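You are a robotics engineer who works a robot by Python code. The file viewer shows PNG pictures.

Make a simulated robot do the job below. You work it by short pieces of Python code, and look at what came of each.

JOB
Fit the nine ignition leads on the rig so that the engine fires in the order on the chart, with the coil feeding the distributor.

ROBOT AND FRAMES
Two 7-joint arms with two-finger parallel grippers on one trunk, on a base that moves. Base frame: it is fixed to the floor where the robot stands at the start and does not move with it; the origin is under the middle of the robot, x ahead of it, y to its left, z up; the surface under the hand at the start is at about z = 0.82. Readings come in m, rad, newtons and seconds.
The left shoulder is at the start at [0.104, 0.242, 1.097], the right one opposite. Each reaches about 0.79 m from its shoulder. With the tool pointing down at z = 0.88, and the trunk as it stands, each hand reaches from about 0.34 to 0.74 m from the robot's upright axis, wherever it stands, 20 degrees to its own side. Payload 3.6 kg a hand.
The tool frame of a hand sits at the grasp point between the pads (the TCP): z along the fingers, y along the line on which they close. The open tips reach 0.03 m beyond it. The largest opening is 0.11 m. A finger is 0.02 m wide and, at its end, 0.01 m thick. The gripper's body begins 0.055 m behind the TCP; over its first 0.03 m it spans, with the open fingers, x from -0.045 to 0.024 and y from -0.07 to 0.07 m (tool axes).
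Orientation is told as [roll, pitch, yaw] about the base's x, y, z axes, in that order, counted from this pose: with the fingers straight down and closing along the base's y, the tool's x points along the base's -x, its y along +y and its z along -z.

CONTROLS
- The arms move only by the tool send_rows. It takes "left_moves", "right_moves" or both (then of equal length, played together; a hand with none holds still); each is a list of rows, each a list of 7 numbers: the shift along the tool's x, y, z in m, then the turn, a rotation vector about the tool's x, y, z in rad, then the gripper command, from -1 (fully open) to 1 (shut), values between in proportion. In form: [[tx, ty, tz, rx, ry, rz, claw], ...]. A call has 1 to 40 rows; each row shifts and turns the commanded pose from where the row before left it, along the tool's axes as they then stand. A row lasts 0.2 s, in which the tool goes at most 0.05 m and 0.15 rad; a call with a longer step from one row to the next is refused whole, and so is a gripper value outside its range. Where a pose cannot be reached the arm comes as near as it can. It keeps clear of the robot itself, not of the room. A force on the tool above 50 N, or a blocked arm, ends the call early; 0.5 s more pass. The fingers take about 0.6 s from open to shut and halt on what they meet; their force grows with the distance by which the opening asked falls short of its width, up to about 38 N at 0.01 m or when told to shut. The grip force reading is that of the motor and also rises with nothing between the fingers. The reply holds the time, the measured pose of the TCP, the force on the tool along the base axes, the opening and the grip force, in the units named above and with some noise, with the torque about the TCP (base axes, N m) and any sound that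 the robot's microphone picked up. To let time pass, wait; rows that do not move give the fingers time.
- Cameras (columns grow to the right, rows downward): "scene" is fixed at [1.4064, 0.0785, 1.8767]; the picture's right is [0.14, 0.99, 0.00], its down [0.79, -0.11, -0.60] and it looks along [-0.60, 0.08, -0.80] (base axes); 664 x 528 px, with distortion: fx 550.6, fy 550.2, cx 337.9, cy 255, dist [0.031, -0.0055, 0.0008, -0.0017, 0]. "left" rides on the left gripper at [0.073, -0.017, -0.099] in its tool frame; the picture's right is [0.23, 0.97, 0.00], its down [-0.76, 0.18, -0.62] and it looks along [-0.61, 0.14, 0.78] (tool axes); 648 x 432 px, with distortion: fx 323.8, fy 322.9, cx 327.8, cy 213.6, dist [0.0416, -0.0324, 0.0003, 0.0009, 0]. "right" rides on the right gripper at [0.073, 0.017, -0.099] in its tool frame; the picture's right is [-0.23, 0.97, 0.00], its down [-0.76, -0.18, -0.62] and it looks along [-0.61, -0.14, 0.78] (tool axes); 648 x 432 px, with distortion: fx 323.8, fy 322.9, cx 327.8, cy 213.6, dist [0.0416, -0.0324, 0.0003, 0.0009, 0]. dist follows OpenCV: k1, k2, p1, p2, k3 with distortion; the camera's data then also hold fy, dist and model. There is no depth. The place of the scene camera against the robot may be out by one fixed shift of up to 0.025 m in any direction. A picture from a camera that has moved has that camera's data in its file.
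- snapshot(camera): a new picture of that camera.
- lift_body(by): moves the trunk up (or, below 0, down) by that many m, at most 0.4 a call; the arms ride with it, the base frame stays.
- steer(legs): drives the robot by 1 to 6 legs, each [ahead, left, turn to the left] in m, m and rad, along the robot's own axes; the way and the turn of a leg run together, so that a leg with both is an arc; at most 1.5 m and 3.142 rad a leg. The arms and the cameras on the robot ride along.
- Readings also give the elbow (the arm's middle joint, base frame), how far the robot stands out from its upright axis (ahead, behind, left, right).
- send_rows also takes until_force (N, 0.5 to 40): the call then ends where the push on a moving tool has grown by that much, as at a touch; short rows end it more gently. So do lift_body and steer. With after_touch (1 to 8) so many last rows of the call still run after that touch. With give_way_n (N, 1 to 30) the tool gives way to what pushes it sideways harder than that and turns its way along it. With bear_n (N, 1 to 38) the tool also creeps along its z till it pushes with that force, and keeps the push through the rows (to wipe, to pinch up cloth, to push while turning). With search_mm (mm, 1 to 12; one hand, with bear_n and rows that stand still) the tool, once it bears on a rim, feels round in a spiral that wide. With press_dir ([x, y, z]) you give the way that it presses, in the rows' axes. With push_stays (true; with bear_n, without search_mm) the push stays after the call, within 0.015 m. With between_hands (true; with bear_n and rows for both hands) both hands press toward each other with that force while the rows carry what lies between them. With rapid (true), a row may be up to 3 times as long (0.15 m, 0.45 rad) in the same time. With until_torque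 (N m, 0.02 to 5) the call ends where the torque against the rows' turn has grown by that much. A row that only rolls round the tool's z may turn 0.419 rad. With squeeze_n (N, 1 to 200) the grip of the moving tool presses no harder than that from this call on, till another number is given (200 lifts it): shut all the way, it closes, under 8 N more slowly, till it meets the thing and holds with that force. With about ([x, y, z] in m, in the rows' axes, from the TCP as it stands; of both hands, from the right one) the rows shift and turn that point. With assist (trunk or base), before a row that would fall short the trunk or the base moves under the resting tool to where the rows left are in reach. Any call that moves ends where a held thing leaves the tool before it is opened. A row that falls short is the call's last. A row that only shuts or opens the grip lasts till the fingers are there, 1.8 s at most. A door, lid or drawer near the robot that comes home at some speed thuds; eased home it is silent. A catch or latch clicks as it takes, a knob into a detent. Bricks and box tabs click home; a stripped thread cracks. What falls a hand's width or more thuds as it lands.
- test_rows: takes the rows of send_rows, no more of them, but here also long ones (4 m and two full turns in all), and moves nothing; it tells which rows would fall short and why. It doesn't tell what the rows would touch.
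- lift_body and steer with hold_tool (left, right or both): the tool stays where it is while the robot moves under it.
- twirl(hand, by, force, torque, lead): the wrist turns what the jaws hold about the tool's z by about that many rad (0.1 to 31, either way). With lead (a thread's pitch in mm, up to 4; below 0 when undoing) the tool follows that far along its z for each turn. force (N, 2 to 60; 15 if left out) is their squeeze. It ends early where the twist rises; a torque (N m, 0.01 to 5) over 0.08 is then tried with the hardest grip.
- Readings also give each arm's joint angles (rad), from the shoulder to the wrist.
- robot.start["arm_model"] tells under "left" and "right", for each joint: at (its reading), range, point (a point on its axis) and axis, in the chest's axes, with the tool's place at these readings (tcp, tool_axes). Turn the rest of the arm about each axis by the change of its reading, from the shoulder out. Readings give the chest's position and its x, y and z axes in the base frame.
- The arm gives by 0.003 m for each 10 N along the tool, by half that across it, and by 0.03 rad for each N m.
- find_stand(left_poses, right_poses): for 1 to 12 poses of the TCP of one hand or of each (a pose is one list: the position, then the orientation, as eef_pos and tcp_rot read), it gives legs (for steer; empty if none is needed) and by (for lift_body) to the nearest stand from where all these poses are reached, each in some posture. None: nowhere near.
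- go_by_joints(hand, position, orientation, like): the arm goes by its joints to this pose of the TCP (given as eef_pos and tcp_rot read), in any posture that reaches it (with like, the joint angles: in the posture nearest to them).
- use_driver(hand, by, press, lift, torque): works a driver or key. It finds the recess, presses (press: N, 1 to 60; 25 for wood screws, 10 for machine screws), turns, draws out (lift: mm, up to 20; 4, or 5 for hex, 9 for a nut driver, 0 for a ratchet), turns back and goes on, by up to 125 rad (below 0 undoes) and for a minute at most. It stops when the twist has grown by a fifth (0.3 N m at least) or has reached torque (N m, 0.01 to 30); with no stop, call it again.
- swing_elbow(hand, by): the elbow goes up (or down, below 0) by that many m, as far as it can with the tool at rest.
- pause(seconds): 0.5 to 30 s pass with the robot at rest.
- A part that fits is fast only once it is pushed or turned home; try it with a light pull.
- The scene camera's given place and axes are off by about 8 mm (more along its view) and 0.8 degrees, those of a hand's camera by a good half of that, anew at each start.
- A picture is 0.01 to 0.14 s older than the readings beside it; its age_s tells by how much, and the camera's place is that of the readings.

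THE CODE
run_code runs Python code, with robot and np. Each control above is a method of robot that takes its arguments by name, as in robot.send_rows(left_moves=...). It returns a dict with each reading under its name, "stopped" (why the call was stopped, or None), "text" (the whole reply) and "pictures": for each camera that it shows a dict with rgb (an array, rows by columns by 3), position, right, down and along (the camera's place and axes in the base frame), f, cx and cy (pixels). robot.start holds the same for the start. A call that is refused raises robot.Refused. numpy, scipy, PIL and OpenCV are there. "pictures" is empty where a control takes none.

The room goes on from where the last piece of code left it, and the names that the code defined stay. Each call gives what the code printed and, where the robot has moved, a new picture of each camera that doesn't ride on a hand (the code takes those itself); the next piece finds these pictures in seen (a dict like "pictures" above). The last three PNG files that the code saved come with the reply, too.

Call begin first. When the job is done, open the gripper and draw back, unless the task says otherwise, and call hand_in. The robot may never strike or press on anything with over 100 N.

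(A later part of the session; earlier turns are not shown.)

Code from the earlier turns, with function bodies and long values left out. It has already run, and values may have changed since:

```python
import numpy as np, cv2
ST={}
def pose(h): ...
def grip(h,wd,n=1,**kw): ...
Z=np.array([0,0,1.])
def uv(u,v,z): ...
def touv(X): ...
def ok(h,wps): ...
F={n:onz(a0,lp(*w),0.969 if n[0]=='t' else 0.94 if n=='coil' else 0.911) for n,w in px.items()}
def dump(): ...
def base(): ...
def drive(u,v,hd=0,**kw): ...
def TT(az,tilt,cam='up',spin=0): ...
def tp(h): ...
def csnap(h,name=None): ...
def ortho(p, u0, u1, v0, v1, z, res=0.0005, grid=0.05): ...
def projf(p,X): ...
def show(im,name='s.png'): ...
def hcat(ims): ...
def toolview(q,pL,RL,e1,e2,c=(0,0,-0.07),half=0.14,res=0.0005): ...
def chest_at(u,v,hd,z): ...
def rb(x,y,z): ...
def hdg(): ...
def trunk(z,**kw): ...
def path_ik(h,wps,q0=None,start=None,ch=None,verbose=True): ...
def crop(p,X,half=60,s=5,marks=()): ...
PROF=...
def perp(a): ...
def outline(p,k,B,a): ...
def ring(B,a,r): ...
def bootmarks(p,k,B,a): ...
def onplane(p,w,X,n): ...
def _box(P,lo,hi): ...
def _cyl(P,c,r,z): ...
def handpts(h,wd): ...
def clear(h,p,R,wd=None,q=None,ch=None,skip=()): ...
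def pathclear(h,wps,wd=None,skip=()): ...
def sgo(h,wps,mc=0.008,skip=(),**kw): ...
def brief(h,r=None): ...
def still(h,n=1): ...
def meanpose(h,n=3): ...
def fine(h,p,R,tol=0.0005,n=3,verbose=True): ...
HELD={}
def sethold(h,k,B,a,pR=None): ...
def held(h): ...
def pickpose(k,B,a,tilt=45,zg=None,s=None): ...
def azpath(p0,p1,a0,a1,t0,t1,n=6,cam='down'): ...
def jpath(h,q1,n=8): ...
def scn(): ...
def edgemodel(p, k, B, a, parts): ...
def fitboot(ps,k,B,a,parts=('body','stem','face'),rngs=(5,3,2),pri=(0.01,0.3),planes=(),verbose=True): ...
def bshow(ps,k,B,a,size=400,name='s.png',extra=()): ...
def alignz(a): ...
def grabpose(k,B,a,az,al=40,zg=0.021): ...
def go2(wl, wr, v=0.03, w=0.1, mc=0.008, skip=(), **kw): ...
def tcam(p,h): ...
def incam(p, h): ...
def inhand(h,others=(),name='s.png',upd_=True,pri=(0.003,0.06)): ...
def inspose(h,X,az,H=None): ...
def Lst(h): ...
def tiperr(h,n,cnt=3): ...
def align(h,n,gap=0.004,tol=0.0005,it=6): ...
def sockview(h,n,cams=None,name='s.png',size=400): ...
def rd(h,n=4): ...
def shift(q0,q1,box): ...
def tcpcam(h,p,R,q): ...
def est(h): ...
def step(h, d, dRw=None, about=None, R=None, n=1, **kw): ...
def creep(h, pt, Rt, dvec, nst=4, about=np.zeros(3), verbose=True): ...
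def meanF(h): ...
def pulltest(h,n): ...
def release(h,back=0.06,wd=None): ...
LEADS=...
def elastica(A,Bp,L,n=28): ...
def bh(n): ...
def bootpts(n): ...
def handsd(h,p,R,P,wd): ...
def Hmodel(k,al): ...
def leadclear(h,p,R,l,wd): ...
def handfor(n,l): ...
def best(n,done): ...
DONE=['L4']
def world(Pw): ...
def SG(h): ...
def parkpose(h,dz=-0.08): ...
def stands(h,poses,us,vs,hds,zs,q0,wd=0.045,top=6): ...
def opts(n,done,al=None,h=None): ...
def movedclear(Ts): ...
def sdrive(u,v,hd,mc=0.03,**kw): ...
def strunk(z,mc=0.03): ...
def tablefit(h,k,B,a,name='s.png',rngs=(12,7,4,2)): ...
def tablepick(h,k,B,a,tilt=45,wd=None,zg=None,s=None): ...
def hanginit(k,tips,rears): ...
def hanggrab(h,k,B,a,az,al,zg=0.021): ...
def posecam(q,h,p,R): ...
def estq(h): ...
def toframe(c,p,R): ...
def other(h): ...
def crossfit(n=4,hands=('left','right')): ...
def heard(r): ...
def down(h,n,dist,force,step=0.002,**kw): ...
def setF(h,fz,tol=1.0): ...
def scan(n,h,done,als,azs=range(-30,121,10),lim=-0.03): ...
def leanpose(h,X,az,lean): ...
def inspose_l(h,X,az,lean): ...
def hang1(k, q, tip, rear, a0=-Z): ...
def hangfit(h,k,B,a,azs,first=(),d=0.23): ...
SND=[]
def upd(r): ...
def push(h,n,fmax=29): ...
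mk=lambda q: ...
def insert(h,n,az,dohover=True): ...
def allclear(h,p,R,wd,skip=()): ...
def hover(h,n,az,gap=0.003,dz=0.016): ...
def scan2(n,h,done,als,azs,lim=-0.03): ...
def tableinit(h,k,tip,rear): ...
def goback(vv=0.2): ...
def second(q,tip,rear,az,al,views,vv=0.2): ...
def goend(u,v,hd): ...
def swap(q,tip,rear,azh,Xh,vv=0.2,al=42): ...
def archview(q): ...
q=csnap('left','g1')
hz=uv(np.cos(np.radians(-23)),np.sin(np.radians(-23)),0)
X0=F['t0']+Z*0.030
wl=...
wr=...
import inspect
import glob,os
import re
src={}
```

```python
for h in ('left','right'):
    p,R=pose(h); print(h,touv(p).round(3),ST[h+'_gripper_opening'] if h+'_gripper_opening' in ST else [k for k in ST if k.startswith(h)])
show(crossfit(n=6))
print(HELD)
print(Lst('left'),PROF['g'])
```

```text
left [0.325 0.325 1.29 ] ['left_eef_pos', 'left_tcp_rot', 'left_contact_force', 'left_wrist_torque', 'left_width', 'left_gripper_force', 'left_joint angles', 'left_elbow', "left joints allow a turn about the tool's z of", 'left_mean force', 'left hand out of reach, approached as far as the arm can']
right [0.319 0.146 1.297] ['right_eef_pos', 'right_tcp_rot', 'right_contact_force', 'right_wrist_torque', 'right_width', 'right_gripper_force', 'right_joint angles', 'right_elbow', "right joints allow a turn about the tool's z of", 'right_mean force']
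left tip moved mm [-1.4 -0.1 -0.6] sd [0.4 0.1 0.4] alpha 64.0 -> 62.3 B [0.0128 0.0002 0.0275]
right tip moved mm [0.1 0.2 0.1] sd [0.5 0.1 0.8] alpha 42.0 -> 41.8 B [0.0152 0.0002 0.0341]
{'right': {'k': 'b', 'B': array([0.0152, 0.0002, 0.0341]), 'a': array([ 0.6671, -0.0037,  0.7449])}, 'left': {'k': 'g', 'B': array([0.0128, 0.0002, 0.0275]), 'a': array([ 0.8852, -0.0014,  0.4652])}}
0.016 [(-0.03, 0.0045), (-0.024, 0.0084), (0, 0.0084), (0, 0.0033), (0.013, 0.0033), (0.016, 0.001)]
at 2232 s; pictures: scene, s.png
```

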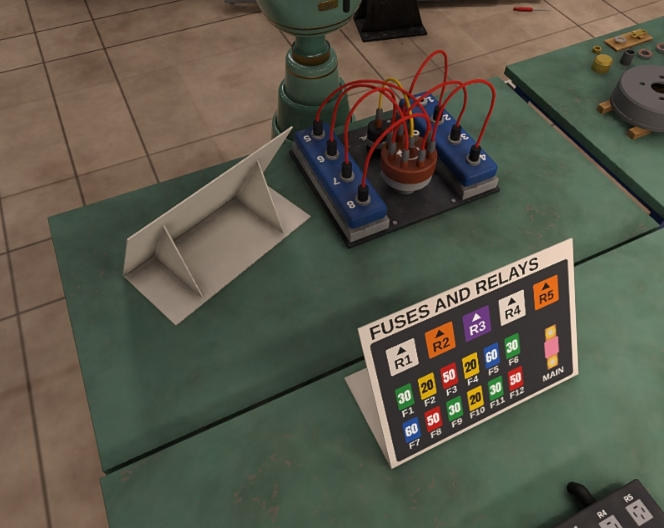

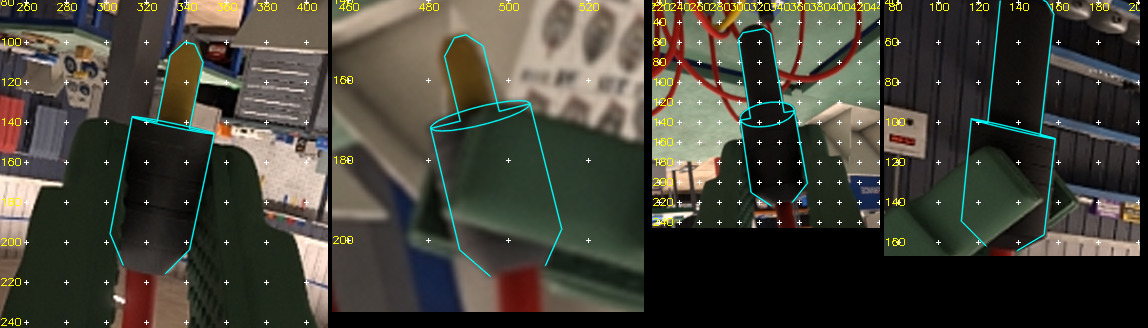

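```python
H=HELD['left']; print('corner',(np.array([0.01,0,0.03])-H['B'])@H['a'])
print([ (touv(p).round(3)) for p,R in wl],[ (touv(p).round(3)) for p,R in wr])
hz=uv(np.cos(np.radians(-23)),np.sin(np.radians(-23)),0); X0=F['t0']+Z*0.030
wl=[inspose('left',X0-hz*.15+Z*.17,-30),inspose('left',X0-hz*.13+Z*.02,-23),inspose('left',X0-hz*.07+Z*.002,-23),inspose('left',X0-hz*.015,-23)]
print([ (touv(p).round(3)) for p,R in wl])
for h,w_ in (('left',wl),('right',wr)):
    print(h,pathclear(h,w_),pathclear(h,w_,skip=('Lc','L2')),ok(h,w_))
```

```text
corner -0.001331457987924587
[array([0.332, 0.336, 1.195]), array([0.35 , 0.326, 1.045]), array([0.405, 0.302, 1.027]), array([0.455, 0.281, 1.025])] [array([0.232, 0.162, 1.225]), array([0.202, 0.162, 1.095]), array([0.202, 0.177, 1.075]), array([0.212, 0.192, 1.065])]
[array([0.333, 0.335, 1.194]), array([0.351, 0.325, 1.044]), array([0.406, 0.302, 1.026]), array([0.456, 0.28 , 1.024])]
left (0.0011, 'Lc') (0.0166, 'boot_t7') (True, 'every row is in reach')
right (0.1306, 'Lc') (0.1342, 'L5') (True, 'every row is in reach')
at 2232 s; pictures: scene
```

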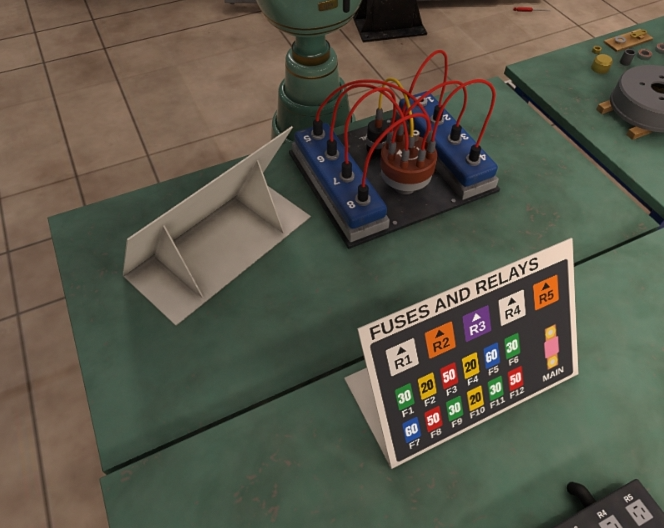

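```python
go2(wl[:1],wr[:1],v=0.015,w=0.05,mc=0.005,skip=('Lc','L2'))
a=csnap('left')['rgb'][::-1,::-1]
go2(wl[1:2],wr[1:2],v=0.010,w=0.04,mc=0.005,skip=('Lc','L2'),until_force=5)
b=csnap('left')['rgb'][::-1,::-1]; c=csnap('right')['rgb'][::-1,::-1]
show(hcat([a,b]),'a.png'); show(c,'b.png')
```

```text
left t 2234.4 uvz [0.3318 0.3334 1.1953] az -30 tilt 62 F [ 0.2  0.6 -0.3] w 0.0153 gf 37.8 q [ 2.   0.7 -2.2  2.2  0.6 -1.   2. ] 
right t 2234.4 uvz [0.2328 0.161  1.224 ] az 45 tilt 42 F [-1.3 -0.2 -0.5] w 0.0221 gf 37.9 q [ 1.5  0.9 -1.2  2.4  1.6 -1.5  1.2] 
left t 2240.9 uvz [0.3516 0.3262 1.0432] az -23 tilt 62 F [-0.1  0.1 -0.7] w 0.0152 gf 37.7 q [ 1.6  0.5 -2.2  2.   0.3 -1.1  2.2] 
right t 2240.9 uvz [0.2021 0.1622 1.0952] az 45 tilt 42 F [ 0.1  0.3 -0.8] w 0.0221 gf 38.0 q [ 1.1  0.9 -1.4  2.5  1.1 -1.3  1.2]
at 2241 s; pictures: scene, a.png, b.png
```

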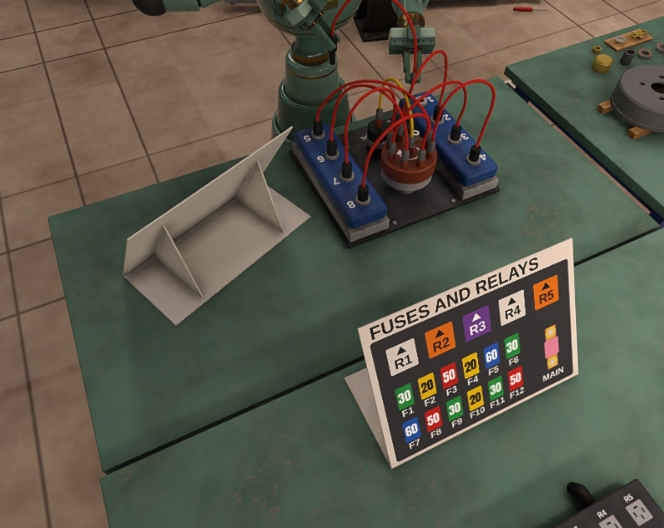

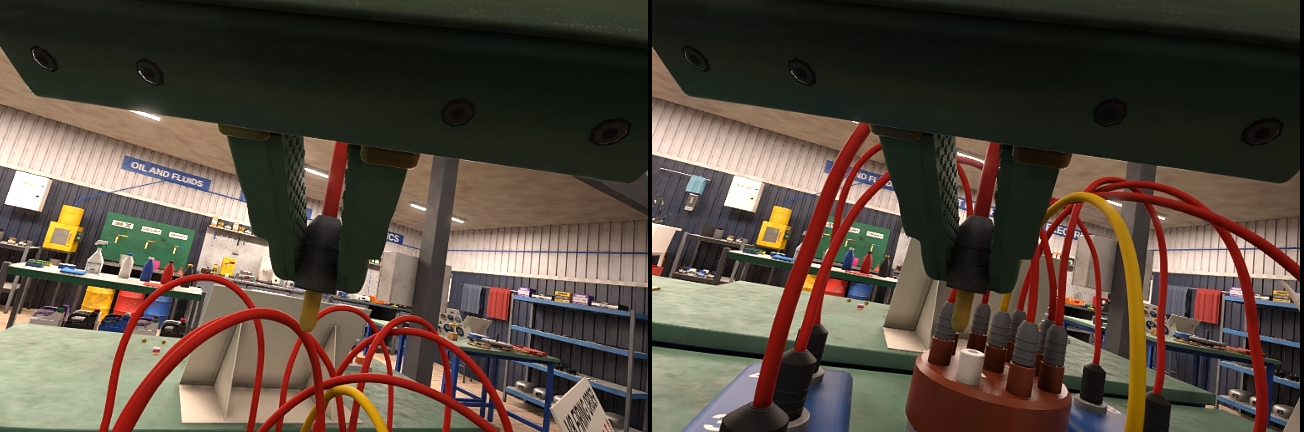

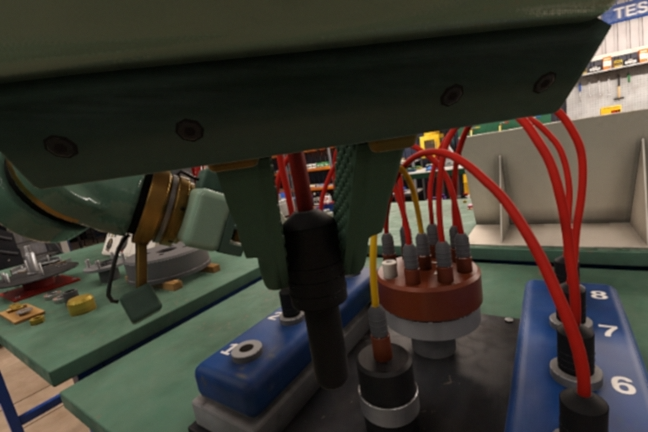

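```python
go2(wl[2:3],wr[2:3],v=0.006,w=0.04,mc=0.005,skip=('Lc','L2'),until_force=5)
b=csnap('left')['rgb'][::-1,::-1]; c=csnap('right')['rgb'][::-1,::-1]
show(hcat([b,c]),'a.png')
```

```text
left t 2243.7 uvz [0.4048 0.3012 1.0253] az -23 tilt 62 F [0.2 0.3 0.2] w 0.0152 gf 38.1 q [ 1.6  0.4 -2.2  1.7  0.2 -1.   2.2] 
right t 2243.7 uvz [0.2021 0.1762 1.0762] az 45 tilt 42 F [ 1.1 -0.5  0.3] w 0.0221 gf 37.7 q [ 1.   0.9 -1.4  2.4  1.  -1.4  1.2]
at 2244 s; pictures: scene, a.png
```

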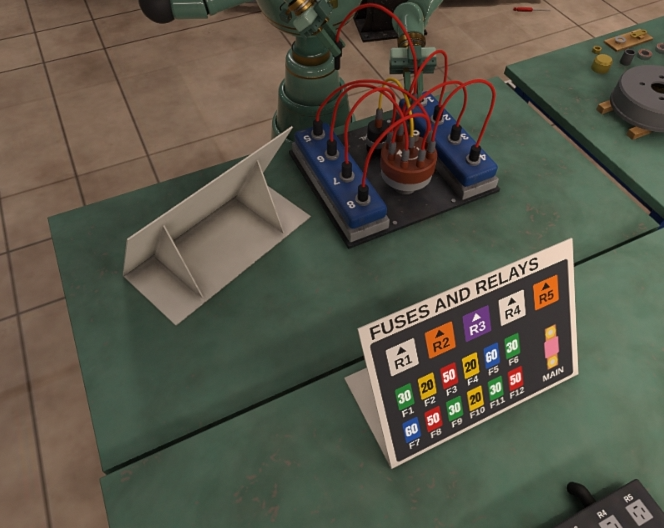

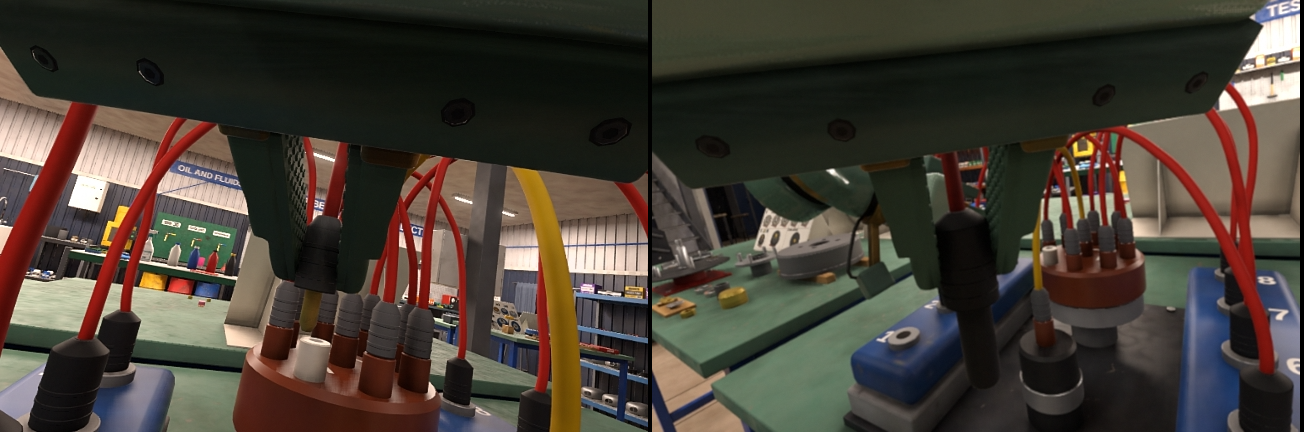

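```python
go2(wl[3:],wr[3:],v=0.005,w=0.04,mc=0.005,skip=('Lc','L2'),until_force=5)
SOFT=['Lc','L2','L3']
hover('left','t0',-23)
print(touv(meanF('left')).round(1), (touv(held('left')[0]-F['t0'])*1e3).round(1))
b=csnap('left')['rgb'][::-1,::-1]; c=csnap('right')['rgb'][::-1,::-1]
show(hcat([b,c]),'a.png'); show(sockview('left','t0',name=None,size=400),'b.png')
```

```text
left t 2246.9 uvz [0.4567 0.2818 1.0251] az -23 tilt 62 F [ 0.6  0.6 -0.3] w 0.0152 gf 37.8 q [ 1.6  0.2 -2.2  1.4  0.3 -0.8  2.2] 
right t 2246.9 uvz [0.2125 0.192  1.0636] az 42 tilt 42 F [-1.8  0.3 -0.8] w 0.0221 gf 37.8 q [ 1.   0.8 -1.4  2.4  0.9 -1.4  1.3] 
left t 2248.1 uvz [0.4698 0.2737 1.03  ] az -23 tilt 63 F [ 0.2 -0.2  0.2] w 0.0152 gf 38.5 q [ 1.5  0.2 -2.2  1.3  0.3 -0.7  2.1] 
creep: last correction mm [ 0.2 -0.2  0.1] total [-0.1  1.6  0.4]
[ 0.2 -0.1 -0.5] [ 0.6  0.9 18.3]
at 2252 s; pictures: scene, a.png, b.png
```

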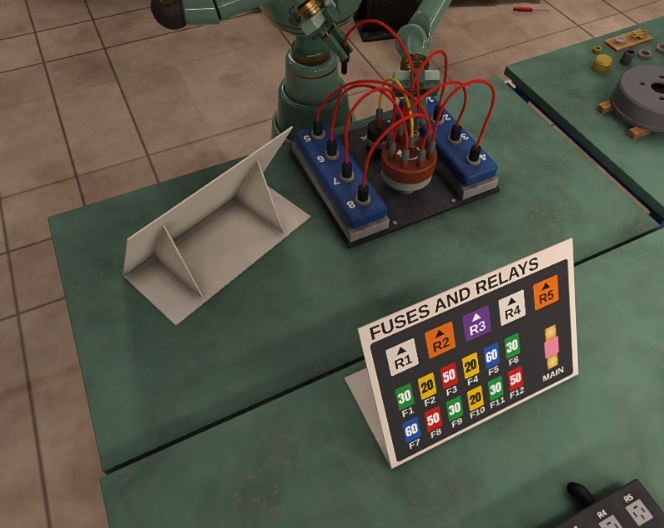

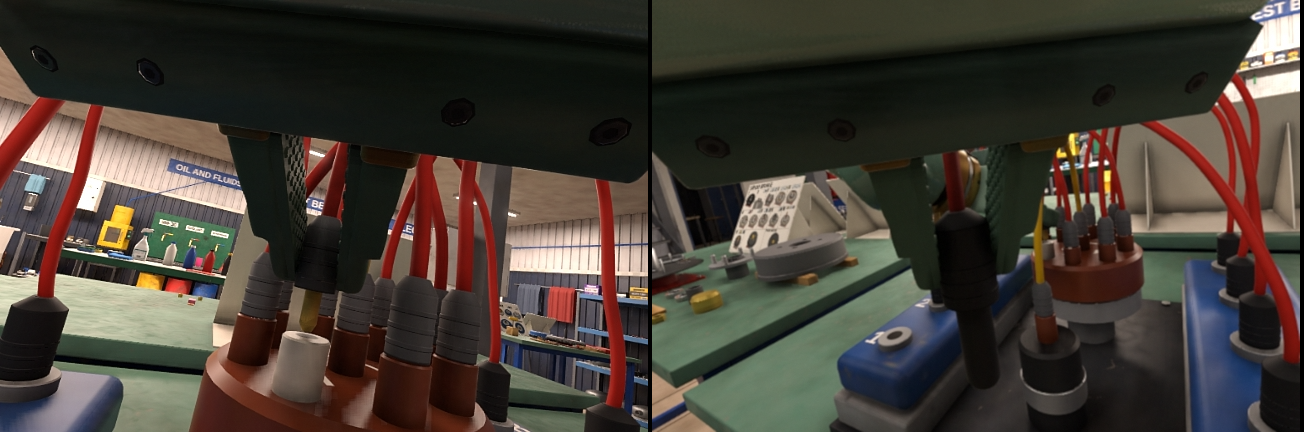

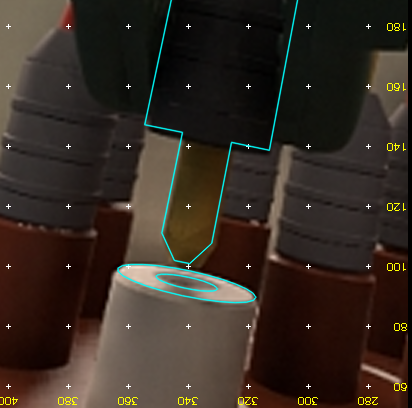

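```python
s=insert('left','t0',-23,dohover=False); print(s, SND[-3:])
show(csnap('left')['rgb'][::-1,::-1],'a.png')
```

```text
[ 0.3  0.7 13.5] F [-0.1 -1.2  0.4] stop
   [-0.5  1.7 11.3] F [-2.1 -0.9  3. ] 
   [-0.7  1.7  7.6] F [-0.4 -0.5  2.3] 
   [-1.   1.3  5.6] F [ 0.6 -0.4  6.6] 
   [-0.5  0.7  3.4] F [-3.2  0.5 10.9] 
   >> heard: snap 2264.5
   [-0.1  0.6  0.9] F [-0.1 -0.2 11.1]  heard: snap
SNAP t0
   [-0.2  0.6  0.9] F [-0.1 -1.1 18.8] 
pull test t0 F -4.3 rise mm -0.6 face mm 1.4 back to [ 1.4 -0.8  1.9]
True [(1922.4, 'heard: snap'), (1985.3, 'heard: snap'), (2264.5, 'heard: snap')]
at 2278 s; pictures: scene, ins_t0.png, a.png
```

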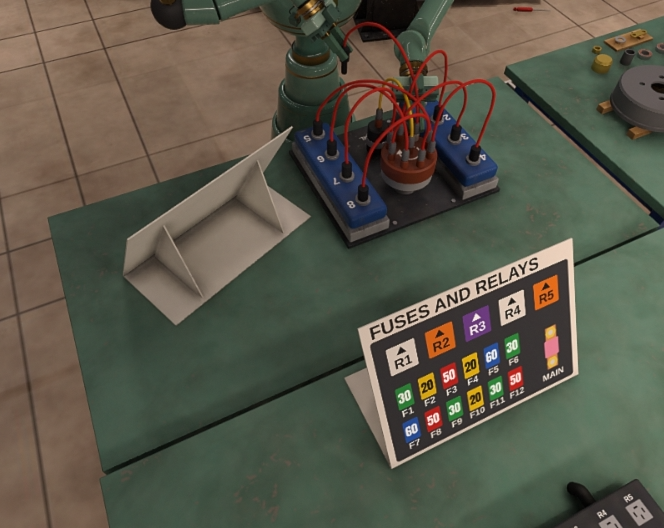

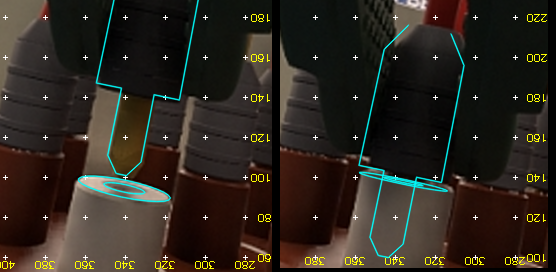

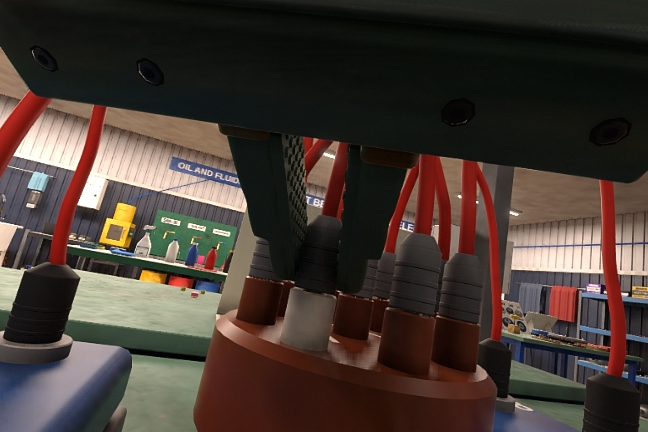

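```python
grip('left',0.026,3)
p,R=pose('left'); HL=HELD.pop('left')
w_=[(p-hz*0.02+Z*0.006,R),(p-hz*0.045+Z*0.022,R),(p-hz*0.08+Z*0.03,R),(p-hz*0.14+Z*0.05,R)]
print(pathclear('left',w_,skip=('Lc','L2','L3')),pathclear('left',w_),ok('left',w_))
r=sgo('left',w_,mc=0.004,skip=('Lc','L2','L3'),v=0.006,until_force=5)
b=csnap('left')['rgb'][::-1,::-1]; c=csnap('right')['rgb'][::-1,::-1]
show(hcat([b,c]),'a.png')
```

```text
left t 2279.5 uvz [0.4689 0.2748 0.994 ] az -23 tilt 62 F [-0.8 -0.4 -0.7] w 0.0258 gf 0.1 q [ 1.4  0.2 -2.1  1.3  0.2 -0.7  2.2] 
(0.0093, 'boot_t7') (0.0083, 'Lc') (True, 'every row is in reach')
left t 2286.0 uvz [0.3392 0.3297 1.0443] az -23 tilt 62 F [-1.   0.6  0.7] w 0.0258 gf 0.0 q [ 1.6  0.5 -2.1  2.   0.3 -1.2  2.2]
at 2286 s; pictures: scene, a.png
```

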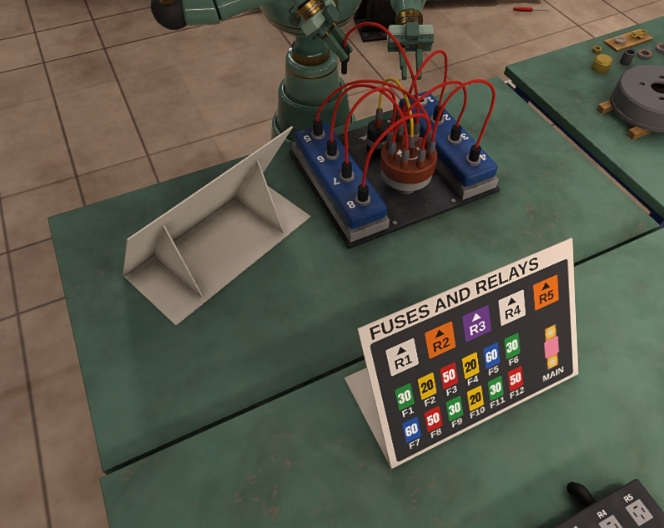

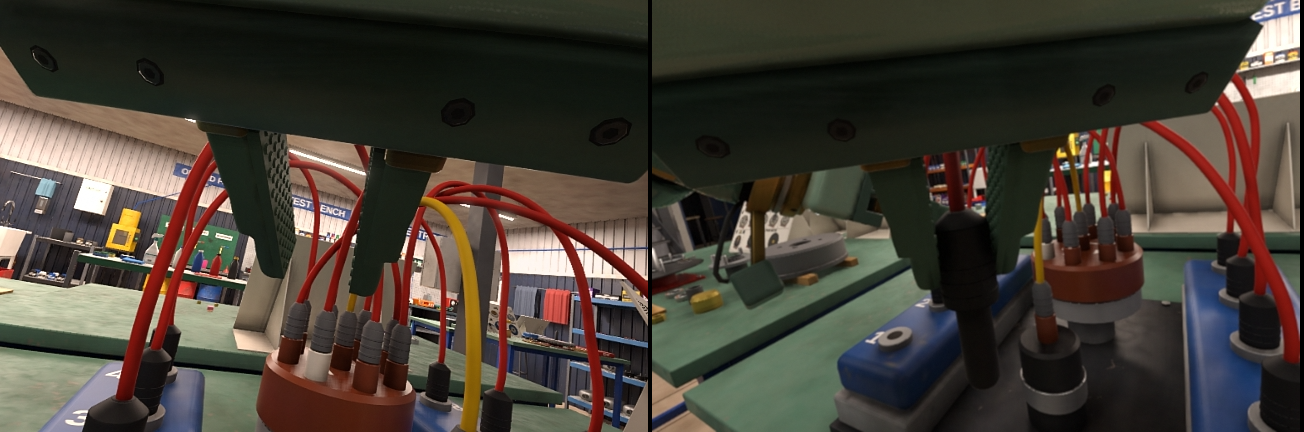

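```python
p,R=pose('left')
w_=[(p-hz*0.05+Z*0.04,R),(uv(0.28,0.46,1.17),TT(-20,55,'down')),(uv(0.30,0.60,1.20),TT(-10,50,'down'))]
print(pathclear('left',w_),ok('left',w_))
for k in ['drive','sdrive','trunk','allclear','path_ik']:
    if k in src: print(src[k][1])
```

```text
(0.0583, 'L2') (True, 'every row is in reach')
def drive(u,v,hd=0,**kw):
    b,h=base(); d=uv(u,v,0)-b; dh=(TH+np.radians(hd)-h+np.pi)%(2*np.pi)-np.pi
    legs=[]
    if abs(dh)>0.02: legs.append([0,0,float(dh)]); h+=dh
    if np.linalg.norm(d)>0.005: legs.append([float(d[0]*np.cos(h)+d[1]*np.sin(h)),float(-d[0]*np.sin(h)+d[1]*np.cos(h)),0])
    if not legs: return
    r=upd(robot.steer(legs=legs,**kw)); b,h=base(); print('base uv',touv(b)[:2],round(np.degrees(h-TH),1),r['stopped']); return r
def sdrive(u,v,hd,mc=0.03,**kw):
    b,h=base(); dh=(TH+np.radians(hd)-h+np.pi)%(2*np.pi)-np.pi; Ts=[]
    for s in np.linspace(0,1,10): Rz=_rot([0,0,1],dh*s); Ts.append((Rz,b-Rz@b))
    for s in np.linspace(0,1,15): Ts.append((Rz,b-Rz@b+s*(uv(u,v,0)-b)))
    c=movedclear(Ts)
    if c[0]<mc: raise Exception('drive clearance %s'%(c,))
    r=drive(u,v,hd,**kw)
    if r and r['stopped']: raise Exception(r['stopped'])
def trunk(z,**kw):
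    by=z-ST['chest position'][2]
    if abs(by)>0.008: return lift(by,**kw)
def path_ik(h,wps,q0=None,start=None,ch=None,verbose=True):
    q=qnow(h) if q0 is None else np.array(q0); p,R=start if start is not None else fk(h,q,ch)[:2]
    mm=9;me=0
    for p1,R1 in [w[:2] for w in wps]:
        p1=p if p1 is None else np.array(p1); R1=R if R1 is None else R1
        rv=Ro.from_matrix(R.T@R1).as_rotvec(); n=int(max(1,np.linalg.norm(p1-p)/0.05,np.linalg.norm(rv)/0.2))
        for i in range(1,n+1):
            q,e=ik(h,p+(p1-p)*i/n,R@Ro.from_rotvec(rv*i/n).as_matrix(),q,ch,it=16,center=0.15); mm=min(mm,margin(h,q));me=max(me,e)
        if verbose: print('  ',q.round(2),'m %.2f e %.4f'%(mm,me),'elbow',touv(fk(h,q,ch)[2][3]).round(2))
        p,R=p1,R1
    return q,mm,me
at 2286 s; pictures: scene
```

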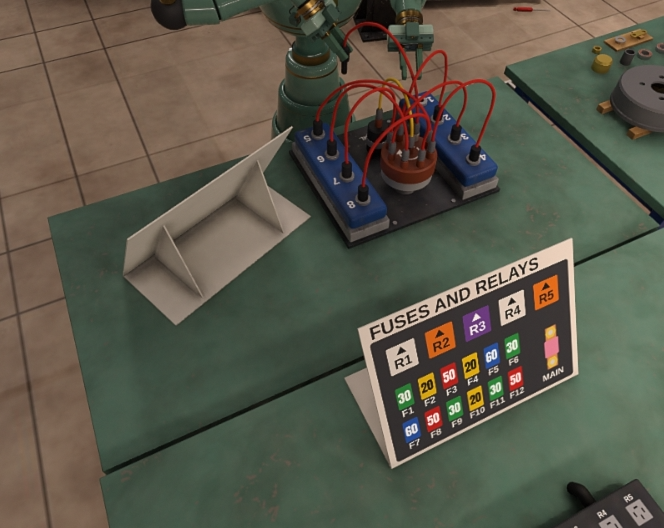

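```python
SOFT=[]
r=sgo('left',w_,v=0.015,w=0.05,until_force=6)
for az in (0,15,30,40):
    w2=[inspose('right',uv(0.25,0.30,1.04),(az+42)/2),inspose('right',F['w1']+Z*0.085,az),inspose('right',F['w1']+Z*0.0,az)]
    print(az,pathclear('right',w2),ok('right',w2)); path_ik('right',w2)
```

```text
left t 2301.1 uvz [0.3023 0.5984 1.1996] az -10 tilt 50 F [ 0.6 -0.5  0.4] w 0.0258 gf 0.0 q [ 2.1  1.5 -2.1  2.3  1.2 -1.   1.1] 
0 (0.0065, 'w1') (True, 'every row is in reach')
   [ 1.02  0.24 -1.39  2.09  1.01 -2.02  1.89] m 0.24 e 0.0000 elbow [ 0.14 -0.03  1.15]
   [ 1.01 -0.18 -1.38  1.39  0.83 -1.96  2.03] m 0.22 e 0.0000 elbow [0.13 0.1  1.15]
   [ 0.93 -0.2  -1.49  1.2   0.64 -1.68  1.98] m 0.21 e 0.0000 elbow [0.11 0.11 1.13]
15 (0.0065, 'w1') (True, 'every row is in reach')
   [ 1.04  0.3  -1.39  2.12  0.99 -1.85  1.71] m 0.24 e 0.0000 elbow [ 0.14 -0.05  1.15]
   [ 1.03 -0.06 -1.4   1.52  0.82 -1.74  1.74] m 0.24 e 0.0000 elbow [0.14 0.06 1.15]
   [ 0.93 -0.07 -1.49  1.33  0.61 -1.48  1.7 ] m 0.24 e 0.0000 elbow [0.12 0.07 1.12]
30 (0.0065, 'w1') (True, 'every row is in reach')
   [ 1.06  0.36 -1.39  2.12  0.99 -1.69  1.52] m 0.25 e 0.0000 elbow [ 0.14 -0.07  1.16]
   [ 1.05  0.04 -1.39  1.59  0.84 -1.5   1.42] m 0.25 e 0.0000 elbow [0.15 0.03 1.15]
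   [ 0.93  0.02 -1.47  1.41  0.63 -1.26  1.36] m 0.25 e 0.0000 elbow [0.12 0.04 1.12]
40 (0.0065, 'w1') (True, 'every row is in reach')
   [ 1.07  0.39 -1.39  2.12  1.   -1.59  1.39] m 0.25 e 0.0000 elbow [ 0.14 -0.08  1.17]
   [ 1.07  0.1  -1.39  1.6   0.9  -1.35  1.18] m 0.25 e 0.0000 elbow [0.15 0.01 1.16]
   [ 0.94  0.07 -1.45  1.42  0.7  -1.12  1.09] m 0.25 e 0.0000 elbow [0.12 0.02 1.12]
at 2301 s; pictures: scene
```

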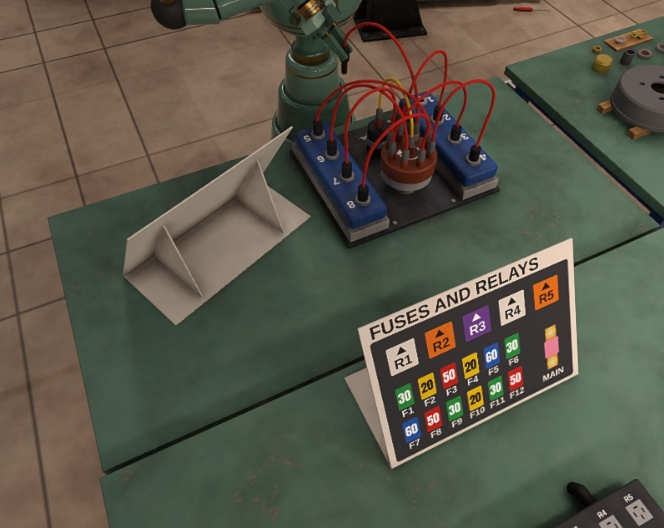

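```python
az=15
w2=[inspose('right',uv(0.25,0.30,1.04),28),inspose('right',F['w1']+Z*0.085,az)]
r=sgo('right',w2,v=0.012,w=0.05,until_force=6)
if not r['stopped']:
    hover('right','w1',az)
    print(touv(meanF('right')).round(1), (touv(held('right')[0]-F['w1'])*1e3).round(1))
b=csnap('left')['rgb'][::-1,::-1]; c=csnap('right')['rgb'][::-1,::-1]
show(hcat([b,c]),'a.png'); show(sockview('right','w1',name=None,size=400),'b.png')
```

```text
right t 2310.7 uvz [0.3132 0.3802 1.0365] az 15 tilt 42 F [-0.5  0.3 -0.5] w 0.022 gf 38.4 q [ 1.1 -0.1 -1.4  1.5  0.8 -1.7  1.8] 
right t 2311.9 uvz [0.3135 0.3809 1.0108] az 15 tilt 42 F [ 0.  -0.3 -0.4] w 0.022 gf 38.0 q [ 1.  -0.1 -1.5  1.5  0.8 -1.7  1.8] 
creep: last correction mm [-0.2 -0.  -0.1] total [-0.6  0.1  1. ]
[ 0.2  0.4 -0.5] [ 0.5  0.8 45.5]
at 2315 s; pictures: scene, a.png, b.png
```

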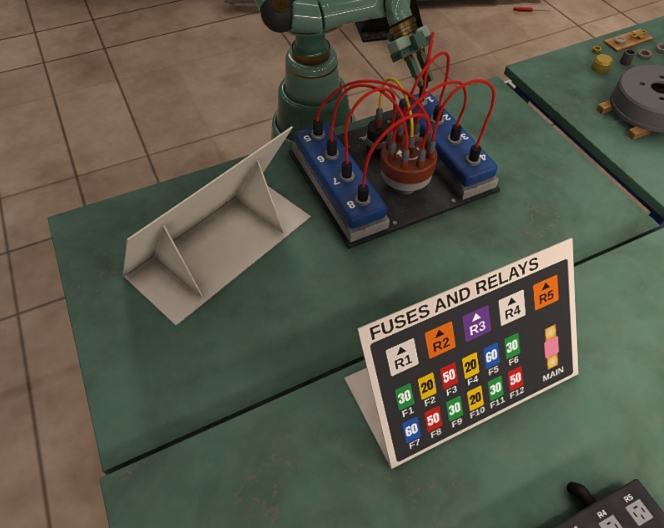

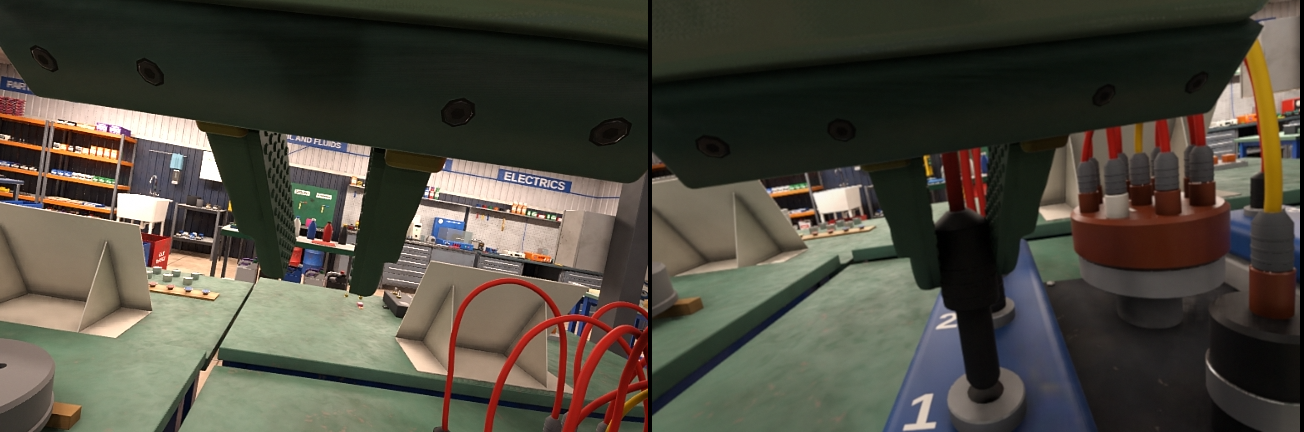

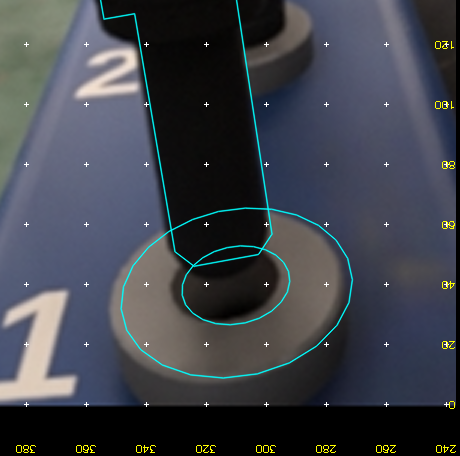

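```python
s=insert('right','w1',az,dohover=False); print(s, SND[-3:])
show(csnap('right')['rgb'][::-1,::-1],'a.png')
```

```text
[-1.1  0.4 38.4] F [2.  1.3 3.5] 
   [-0.8  0.1 28.6] F [2.1 0.3 1.4] 
   [ 0.4  0.8 19.7] F [-0.5 -0.5  3.1] 
   [ 0.3  0.2 12.7] F [-1.4 -2.1  9.9] 
   [-0.7  1.2  7. ] F [ 0.1 -3.   9.4] 
   [-0.3  1.2  2.3] F [-0.8  0.6  9.6] 
   >> heard: snap 2331.2
SNAP w1
   [-0.2  1.5  1.3] F [-0.  -0.7 16.4] 
pull test w1 F -5.8 rise mm 0.1 face mm 1.3 back to [-1.3 -0.1  0.6]
True [(1985.3, 'heard: snap'), (2264.5, 'heard: snap'), (2331.2, 'heard: snap')]
at 2344 s; pictures: scene, ins_w1.png, a.png
```

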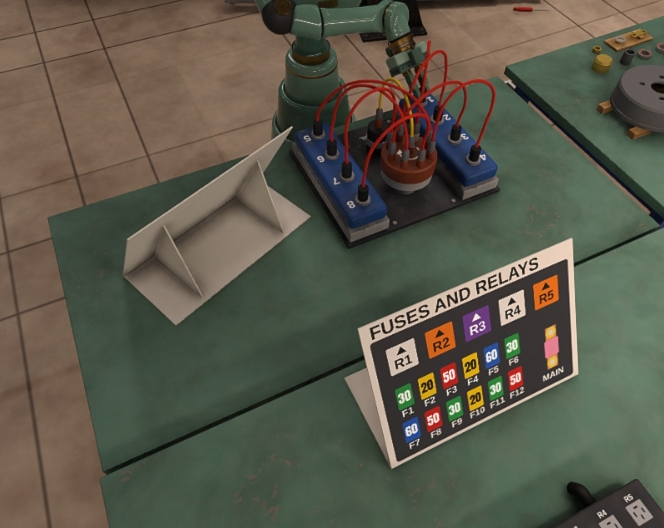

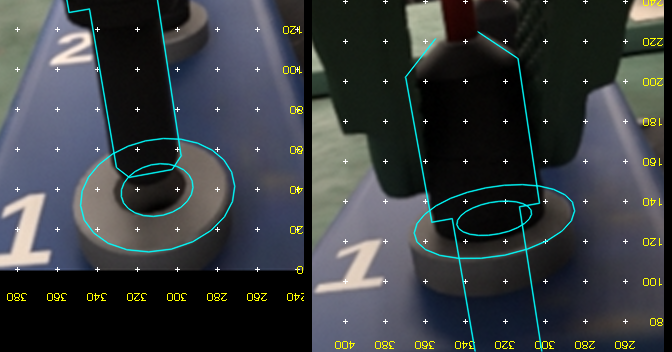

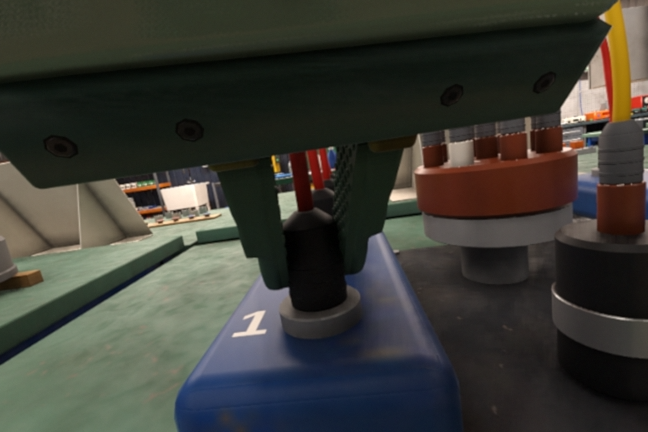

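```python
r=release('right',back=0.07); DONE.append('L1')
c=csnap('right')['rgb'][::-1,::-1]
show(c,'a.png')
print(DONE,LEADS)
```

```text
right t 2344.8 uvz [0.3128 0.3826 0.9492] az 15 tilt 42 F [-0.3  1.1 -0.3] w 0.0359 gf 0.0 q [ 1.  -0.1 -1.5  1.3  0.6 -1.5  1.7] 
right t 2348.5 uvz [0.2456 0.3641 0.9992] az 15 tilt 42 F [-0.3 -0.2  0.4] w 0.0359 gf 0.1 q [ 0.9  0.  -1.5  1.7  0.7 -1.9  1.9] 
['L4', 'L8', 'L6', 'L3', 'L7', 'Lc', 'L5', 'L2', 'L1'] {'L1': ('t0', 'w1'), 'L5': ('t1', 'w5'), 'L4': ('t2', 'w4'), 'L8': ('t3', 'w8'), 'L6': ('t4', 'w6'), 'L3': ('t5', 'w3'), 'L7': ('t6', 'w7'), 'L2': ('t7', 'w2'), 'Lc': ('tc', 'coil')}
at 2349 s; pictures: scene, a.png
```

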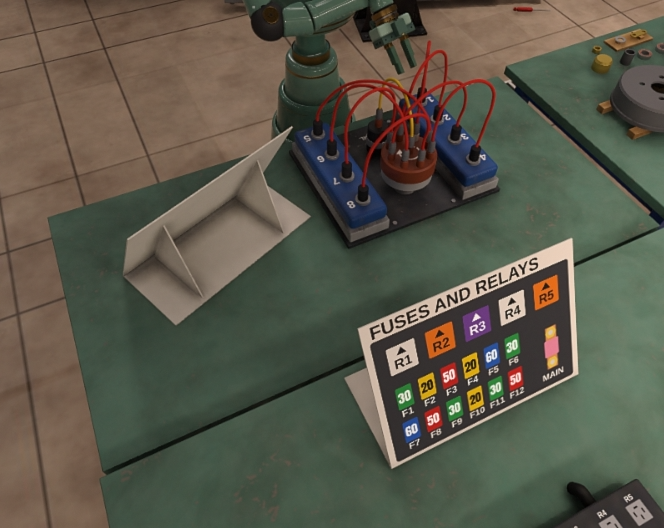

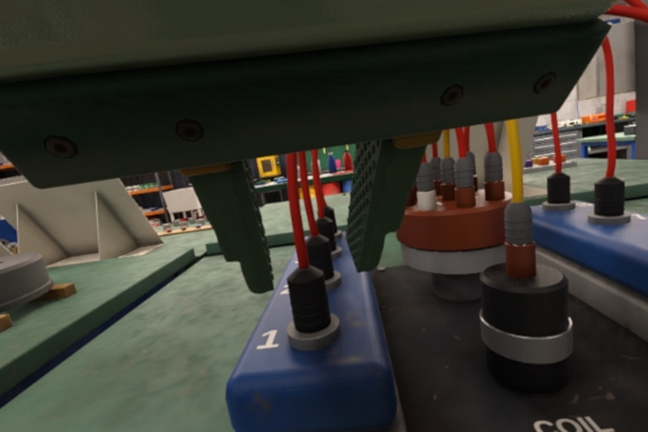

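```python
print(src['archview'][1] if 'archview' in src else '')
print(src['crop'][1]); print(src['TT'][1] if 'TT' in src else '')
r=sgo('right',[(uv(0.21,0.30,1.04),TT(10,50,'down'))],v=0.015,w=0.05,until_force=6)
grip('right',0.11,3); grip('left',0.11,3)
pr=csnap('right'); pl=csnap('left')
show(hcat([pl['rgb'][::-1,::-1],pr['rgb'][::-1,::-1]]),'a.png')
```

```text
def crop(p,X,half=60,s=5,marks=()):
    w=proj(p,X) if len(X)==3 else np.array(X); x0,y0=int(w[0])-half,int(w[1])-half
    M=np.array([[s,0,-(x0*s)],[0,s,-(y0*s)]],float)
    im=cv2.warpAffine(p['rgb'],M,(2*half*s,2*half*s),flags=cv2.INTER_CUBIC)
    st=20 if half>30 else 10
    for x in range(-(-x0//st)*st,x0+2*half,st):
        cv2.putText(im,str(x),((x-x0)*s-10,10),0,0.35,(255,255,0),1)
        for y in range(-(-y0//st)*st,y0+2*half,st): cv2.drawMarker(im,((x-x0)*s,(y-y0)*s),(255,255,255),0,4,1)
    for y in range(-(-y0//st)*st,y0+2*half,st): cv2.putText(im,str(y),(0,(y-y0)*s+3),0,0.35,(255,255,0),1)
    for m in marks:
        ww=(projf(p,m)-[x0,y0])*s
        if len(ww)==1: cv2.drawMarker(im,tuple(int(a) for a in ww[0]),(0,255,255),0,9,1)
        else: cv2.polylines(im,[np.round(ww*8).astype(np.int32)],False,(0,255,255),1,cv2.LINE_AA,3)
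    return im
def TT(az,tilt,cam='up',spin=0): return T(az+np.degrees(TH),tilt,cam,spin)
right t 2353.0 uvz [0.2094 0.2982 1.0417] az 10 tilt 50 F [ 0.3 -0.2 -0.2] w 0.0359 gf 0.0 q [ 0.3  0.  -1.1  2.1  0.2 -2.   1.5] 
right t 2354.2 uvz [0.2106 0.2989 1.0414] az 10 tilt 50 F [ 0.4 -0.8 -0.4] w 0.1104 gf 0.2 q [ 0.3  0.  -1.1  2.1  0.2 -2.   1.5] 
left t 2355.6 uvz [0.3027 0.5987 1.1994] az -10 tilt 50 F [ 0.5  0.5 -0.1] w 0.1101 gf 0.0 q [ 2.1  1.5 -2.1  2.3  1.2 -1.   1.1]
at 2356 s; pictures: scene, a.png
```

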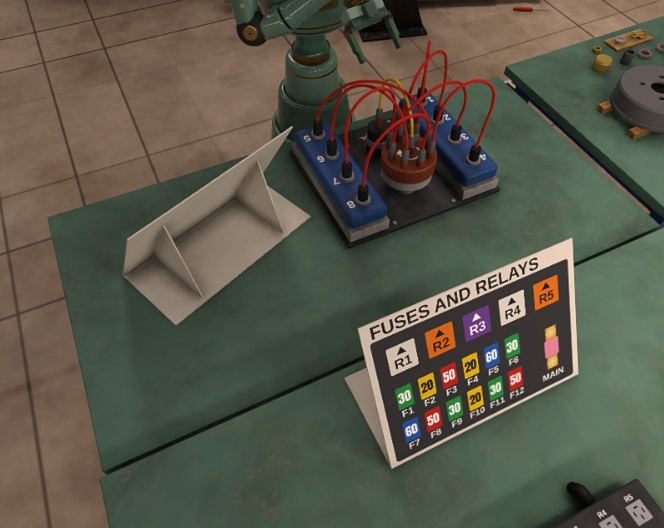

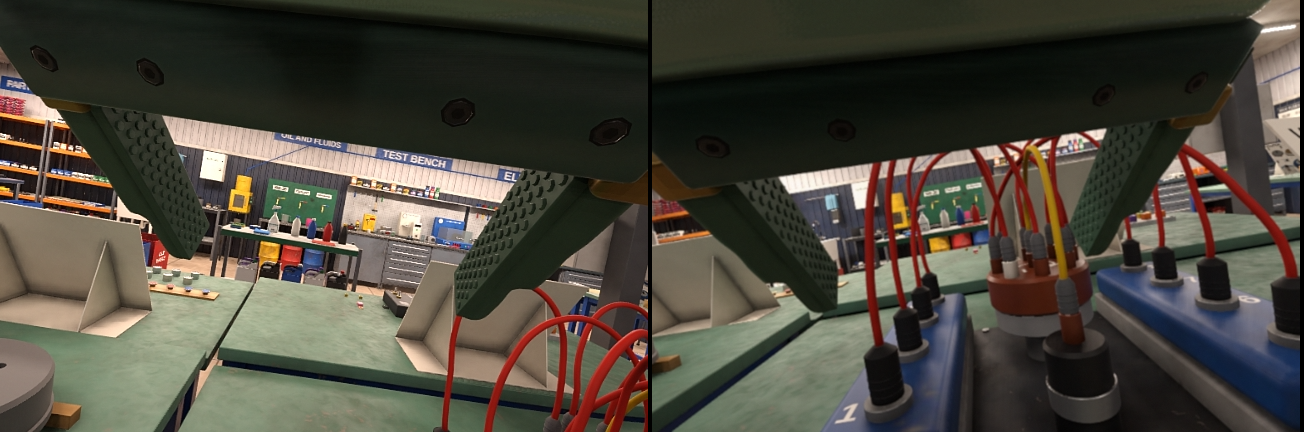

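```python
w_=[(uv(0.20,0.24,1.14),TT(5,45,'down')),(uv(0.24,0.02,1.20),TT(-25,30,'down'))]
print(pathclear('right',w_),ok('right',w_))
r=sgo('right',w_,v=0.02,w=0.06,until_force=6)
pr=csnap('right')
show(cv2.resize(pr['rgb'][::-1,::-1].copy(),None,fx=1.8,fy=1.8,interpolation=cv2.INTER_CUBIC),'a.png')
for cand in [(uv(0.45,0.52,1.10),TT(-70,45,'down')),(uv(0.40,0.52,1.10),TT(-60,45,'down')),(uv(0.33,0.30,1.08),TT(-10,45,'down'))]:
    w_=[cand]
    print(pathclear('left',w_),ok('left',w_))
```

```text
(0.098, 'L1') (False, "right hand would fall short: row 2, 3, 4, 5 (row 2: the arm would meet the robot's body; short by 0.037 m and 0.052 rad; another posture of the arm reaches the last pose; with assist the robot looks for a place from which the rows are in reach)")
Traceback (most recent call last):
  File "code153", line 3, in <module>
    r=sgo('right',w_,v=0.02,w=0.06,until_force=6)
Exception: right hand would fall short: row 2, 3, 4, 5 (row 2: the arm would meet the robot's body; short by 0.037 m and 0.052 rad; another posture of the arm reaches the last pose; with assist the robot looks for a place from which the rows are in reach)
at 2356 s; pictures: scene
```

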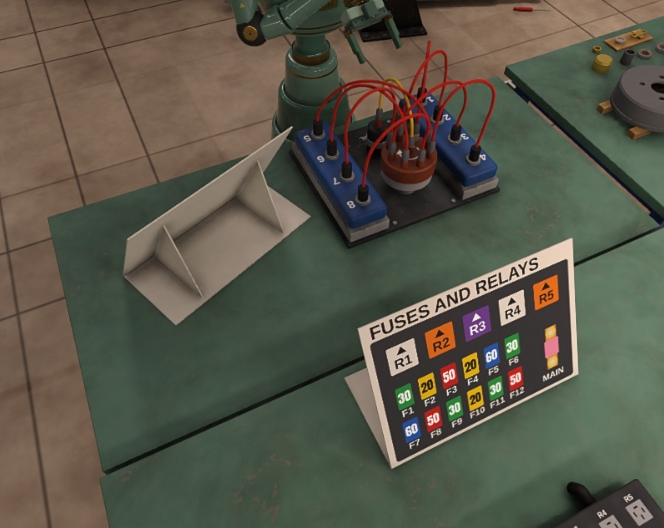

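```python
C=[[(uv(0.23,0.27,1.09),TT(30,42,'down')),(uv(0.24,0.15,1.19),TT(30,38,'down')),(uv(0.27,0.02,1.22),TT(0,30,'down'))],
   [(uv(0.24,0.28,1.12),TT(25,40,'down')),(uv(0.27,0.15,1.22),TT(20,35,'down')),(uv(0.28,0.0,1.22),TT(-15,25,'down'))]]
for w_ in C:
    print(pathclear('right',w_),ok('right',w_)); path_ik('right',w_)
```

```text
(0.0942, 'Lc') (True, 'every row is in reach')
   [ 0.44  0.07 -0.82  2.23  0.84 -2.16  1.17] m 0.29 e 0.0000 elbow [0.02 0.02 1.04]
   [ 0.9   0.54 -0.7   2.41  1.71 -2.35  1.6 ] m 0.10 e 0.0000 elbow [ 0.1  -0.13  1.15]
   [ 1.3   0.97 -0.95  2.29  1.93 -2.2   1.91] m 0.10 e 0.0000 elbow [ 0.07 -0.23  1.27]
(0.0944, 'L1') (True, 'every row is in reach')
   [ 0.43 -0.15 -0.73  2.18  0.85 -2.42  1.22] m 0.26 e 0.0000 elbow [0.01 0.08 1.04]
   [ 1.14  0.53 -0.83  2.27  1.86 -2.44  1.87] m 0.00 e 0.0002 elbow [ 0.14 -0.12  1.21]
   [ 1.6   0.99 -1.28  2.18  2.02 -2.15  2.12] m 0.00 e 0.0002 elbow [ 0.07 -0.23  1.32]
at 2356 s; pictures: scene
```

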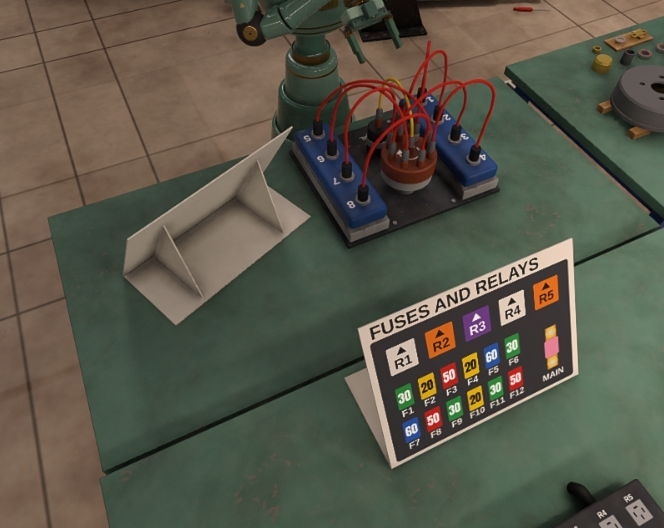

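```python
w_=[(uv(0.24,0.28,1.06),TT(30,44,'down')),(uv(0.22,0.17,1.09),TT(40,42,'down')),(uv(0.26,0.02,1.16),TT(10,38,'down')),(uv(0.28,-0.06,1.16),TT(-25,32,'down'))]
print(pathclear('right',w_),ok('right',w_)); q,mm,me=path_ik('right',w_)
if mm>0.1:
    r=sgo('right',w_,v=0.02,w=0.06,mc=0.03,until_force=6)
    pr=csnap('right')
    show(cv2.resize(pr['rgb'][::-1,::-1].copy(),None,fx=1.8,fy=1.8,interpolation=cv2.INTER_CUBIC),'a.png')
for cand in [(uv(0.45,0.52,1.10),TT(-70,45,'down')),(uv(0.40,0.52,1.10),TT(-60,45,'down')),(uv(0.33,0.30,1.08),TT(-10,45,'down'))]:
    w_=[cand]
    print(pathclear('left',w_),ok('left',w_))
```

```text
(0.0746, 'L5') (True, 'every row is in reach')
   [ 0.48  0.16 -0.93  2.15  0.71 -1.91  1.15] m 0.37 e 0.0000 elbow [ 0.03 -0.01  1.04]
   [ 0.48  0.57 -0.71  2.42  1.14 -1.84  0.99] m 0.10 e 0.0000 elbow [ 0.01 -0.13  1.08]
   [ 0.73  0.96 -0.58  2.43  1.49 -1.99  1.51] m 0.05 e 0.0000 elbow [ 0.02 -0.23  1.19]
   [ 1.07  1.09 -0.93  2.26  1.67 -2.2   2.15] m 0.05 e 0.0000 elbow [ 0.03 -0.25  1.25]
(0.083, 'L2') (True, 'every row is in reach')
(0.0874, 'L1') (True, 'every row is in reach')
(0.0003, 'L1') (True, 'every row is in reach')
at 2356 s; pictures: scene
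```

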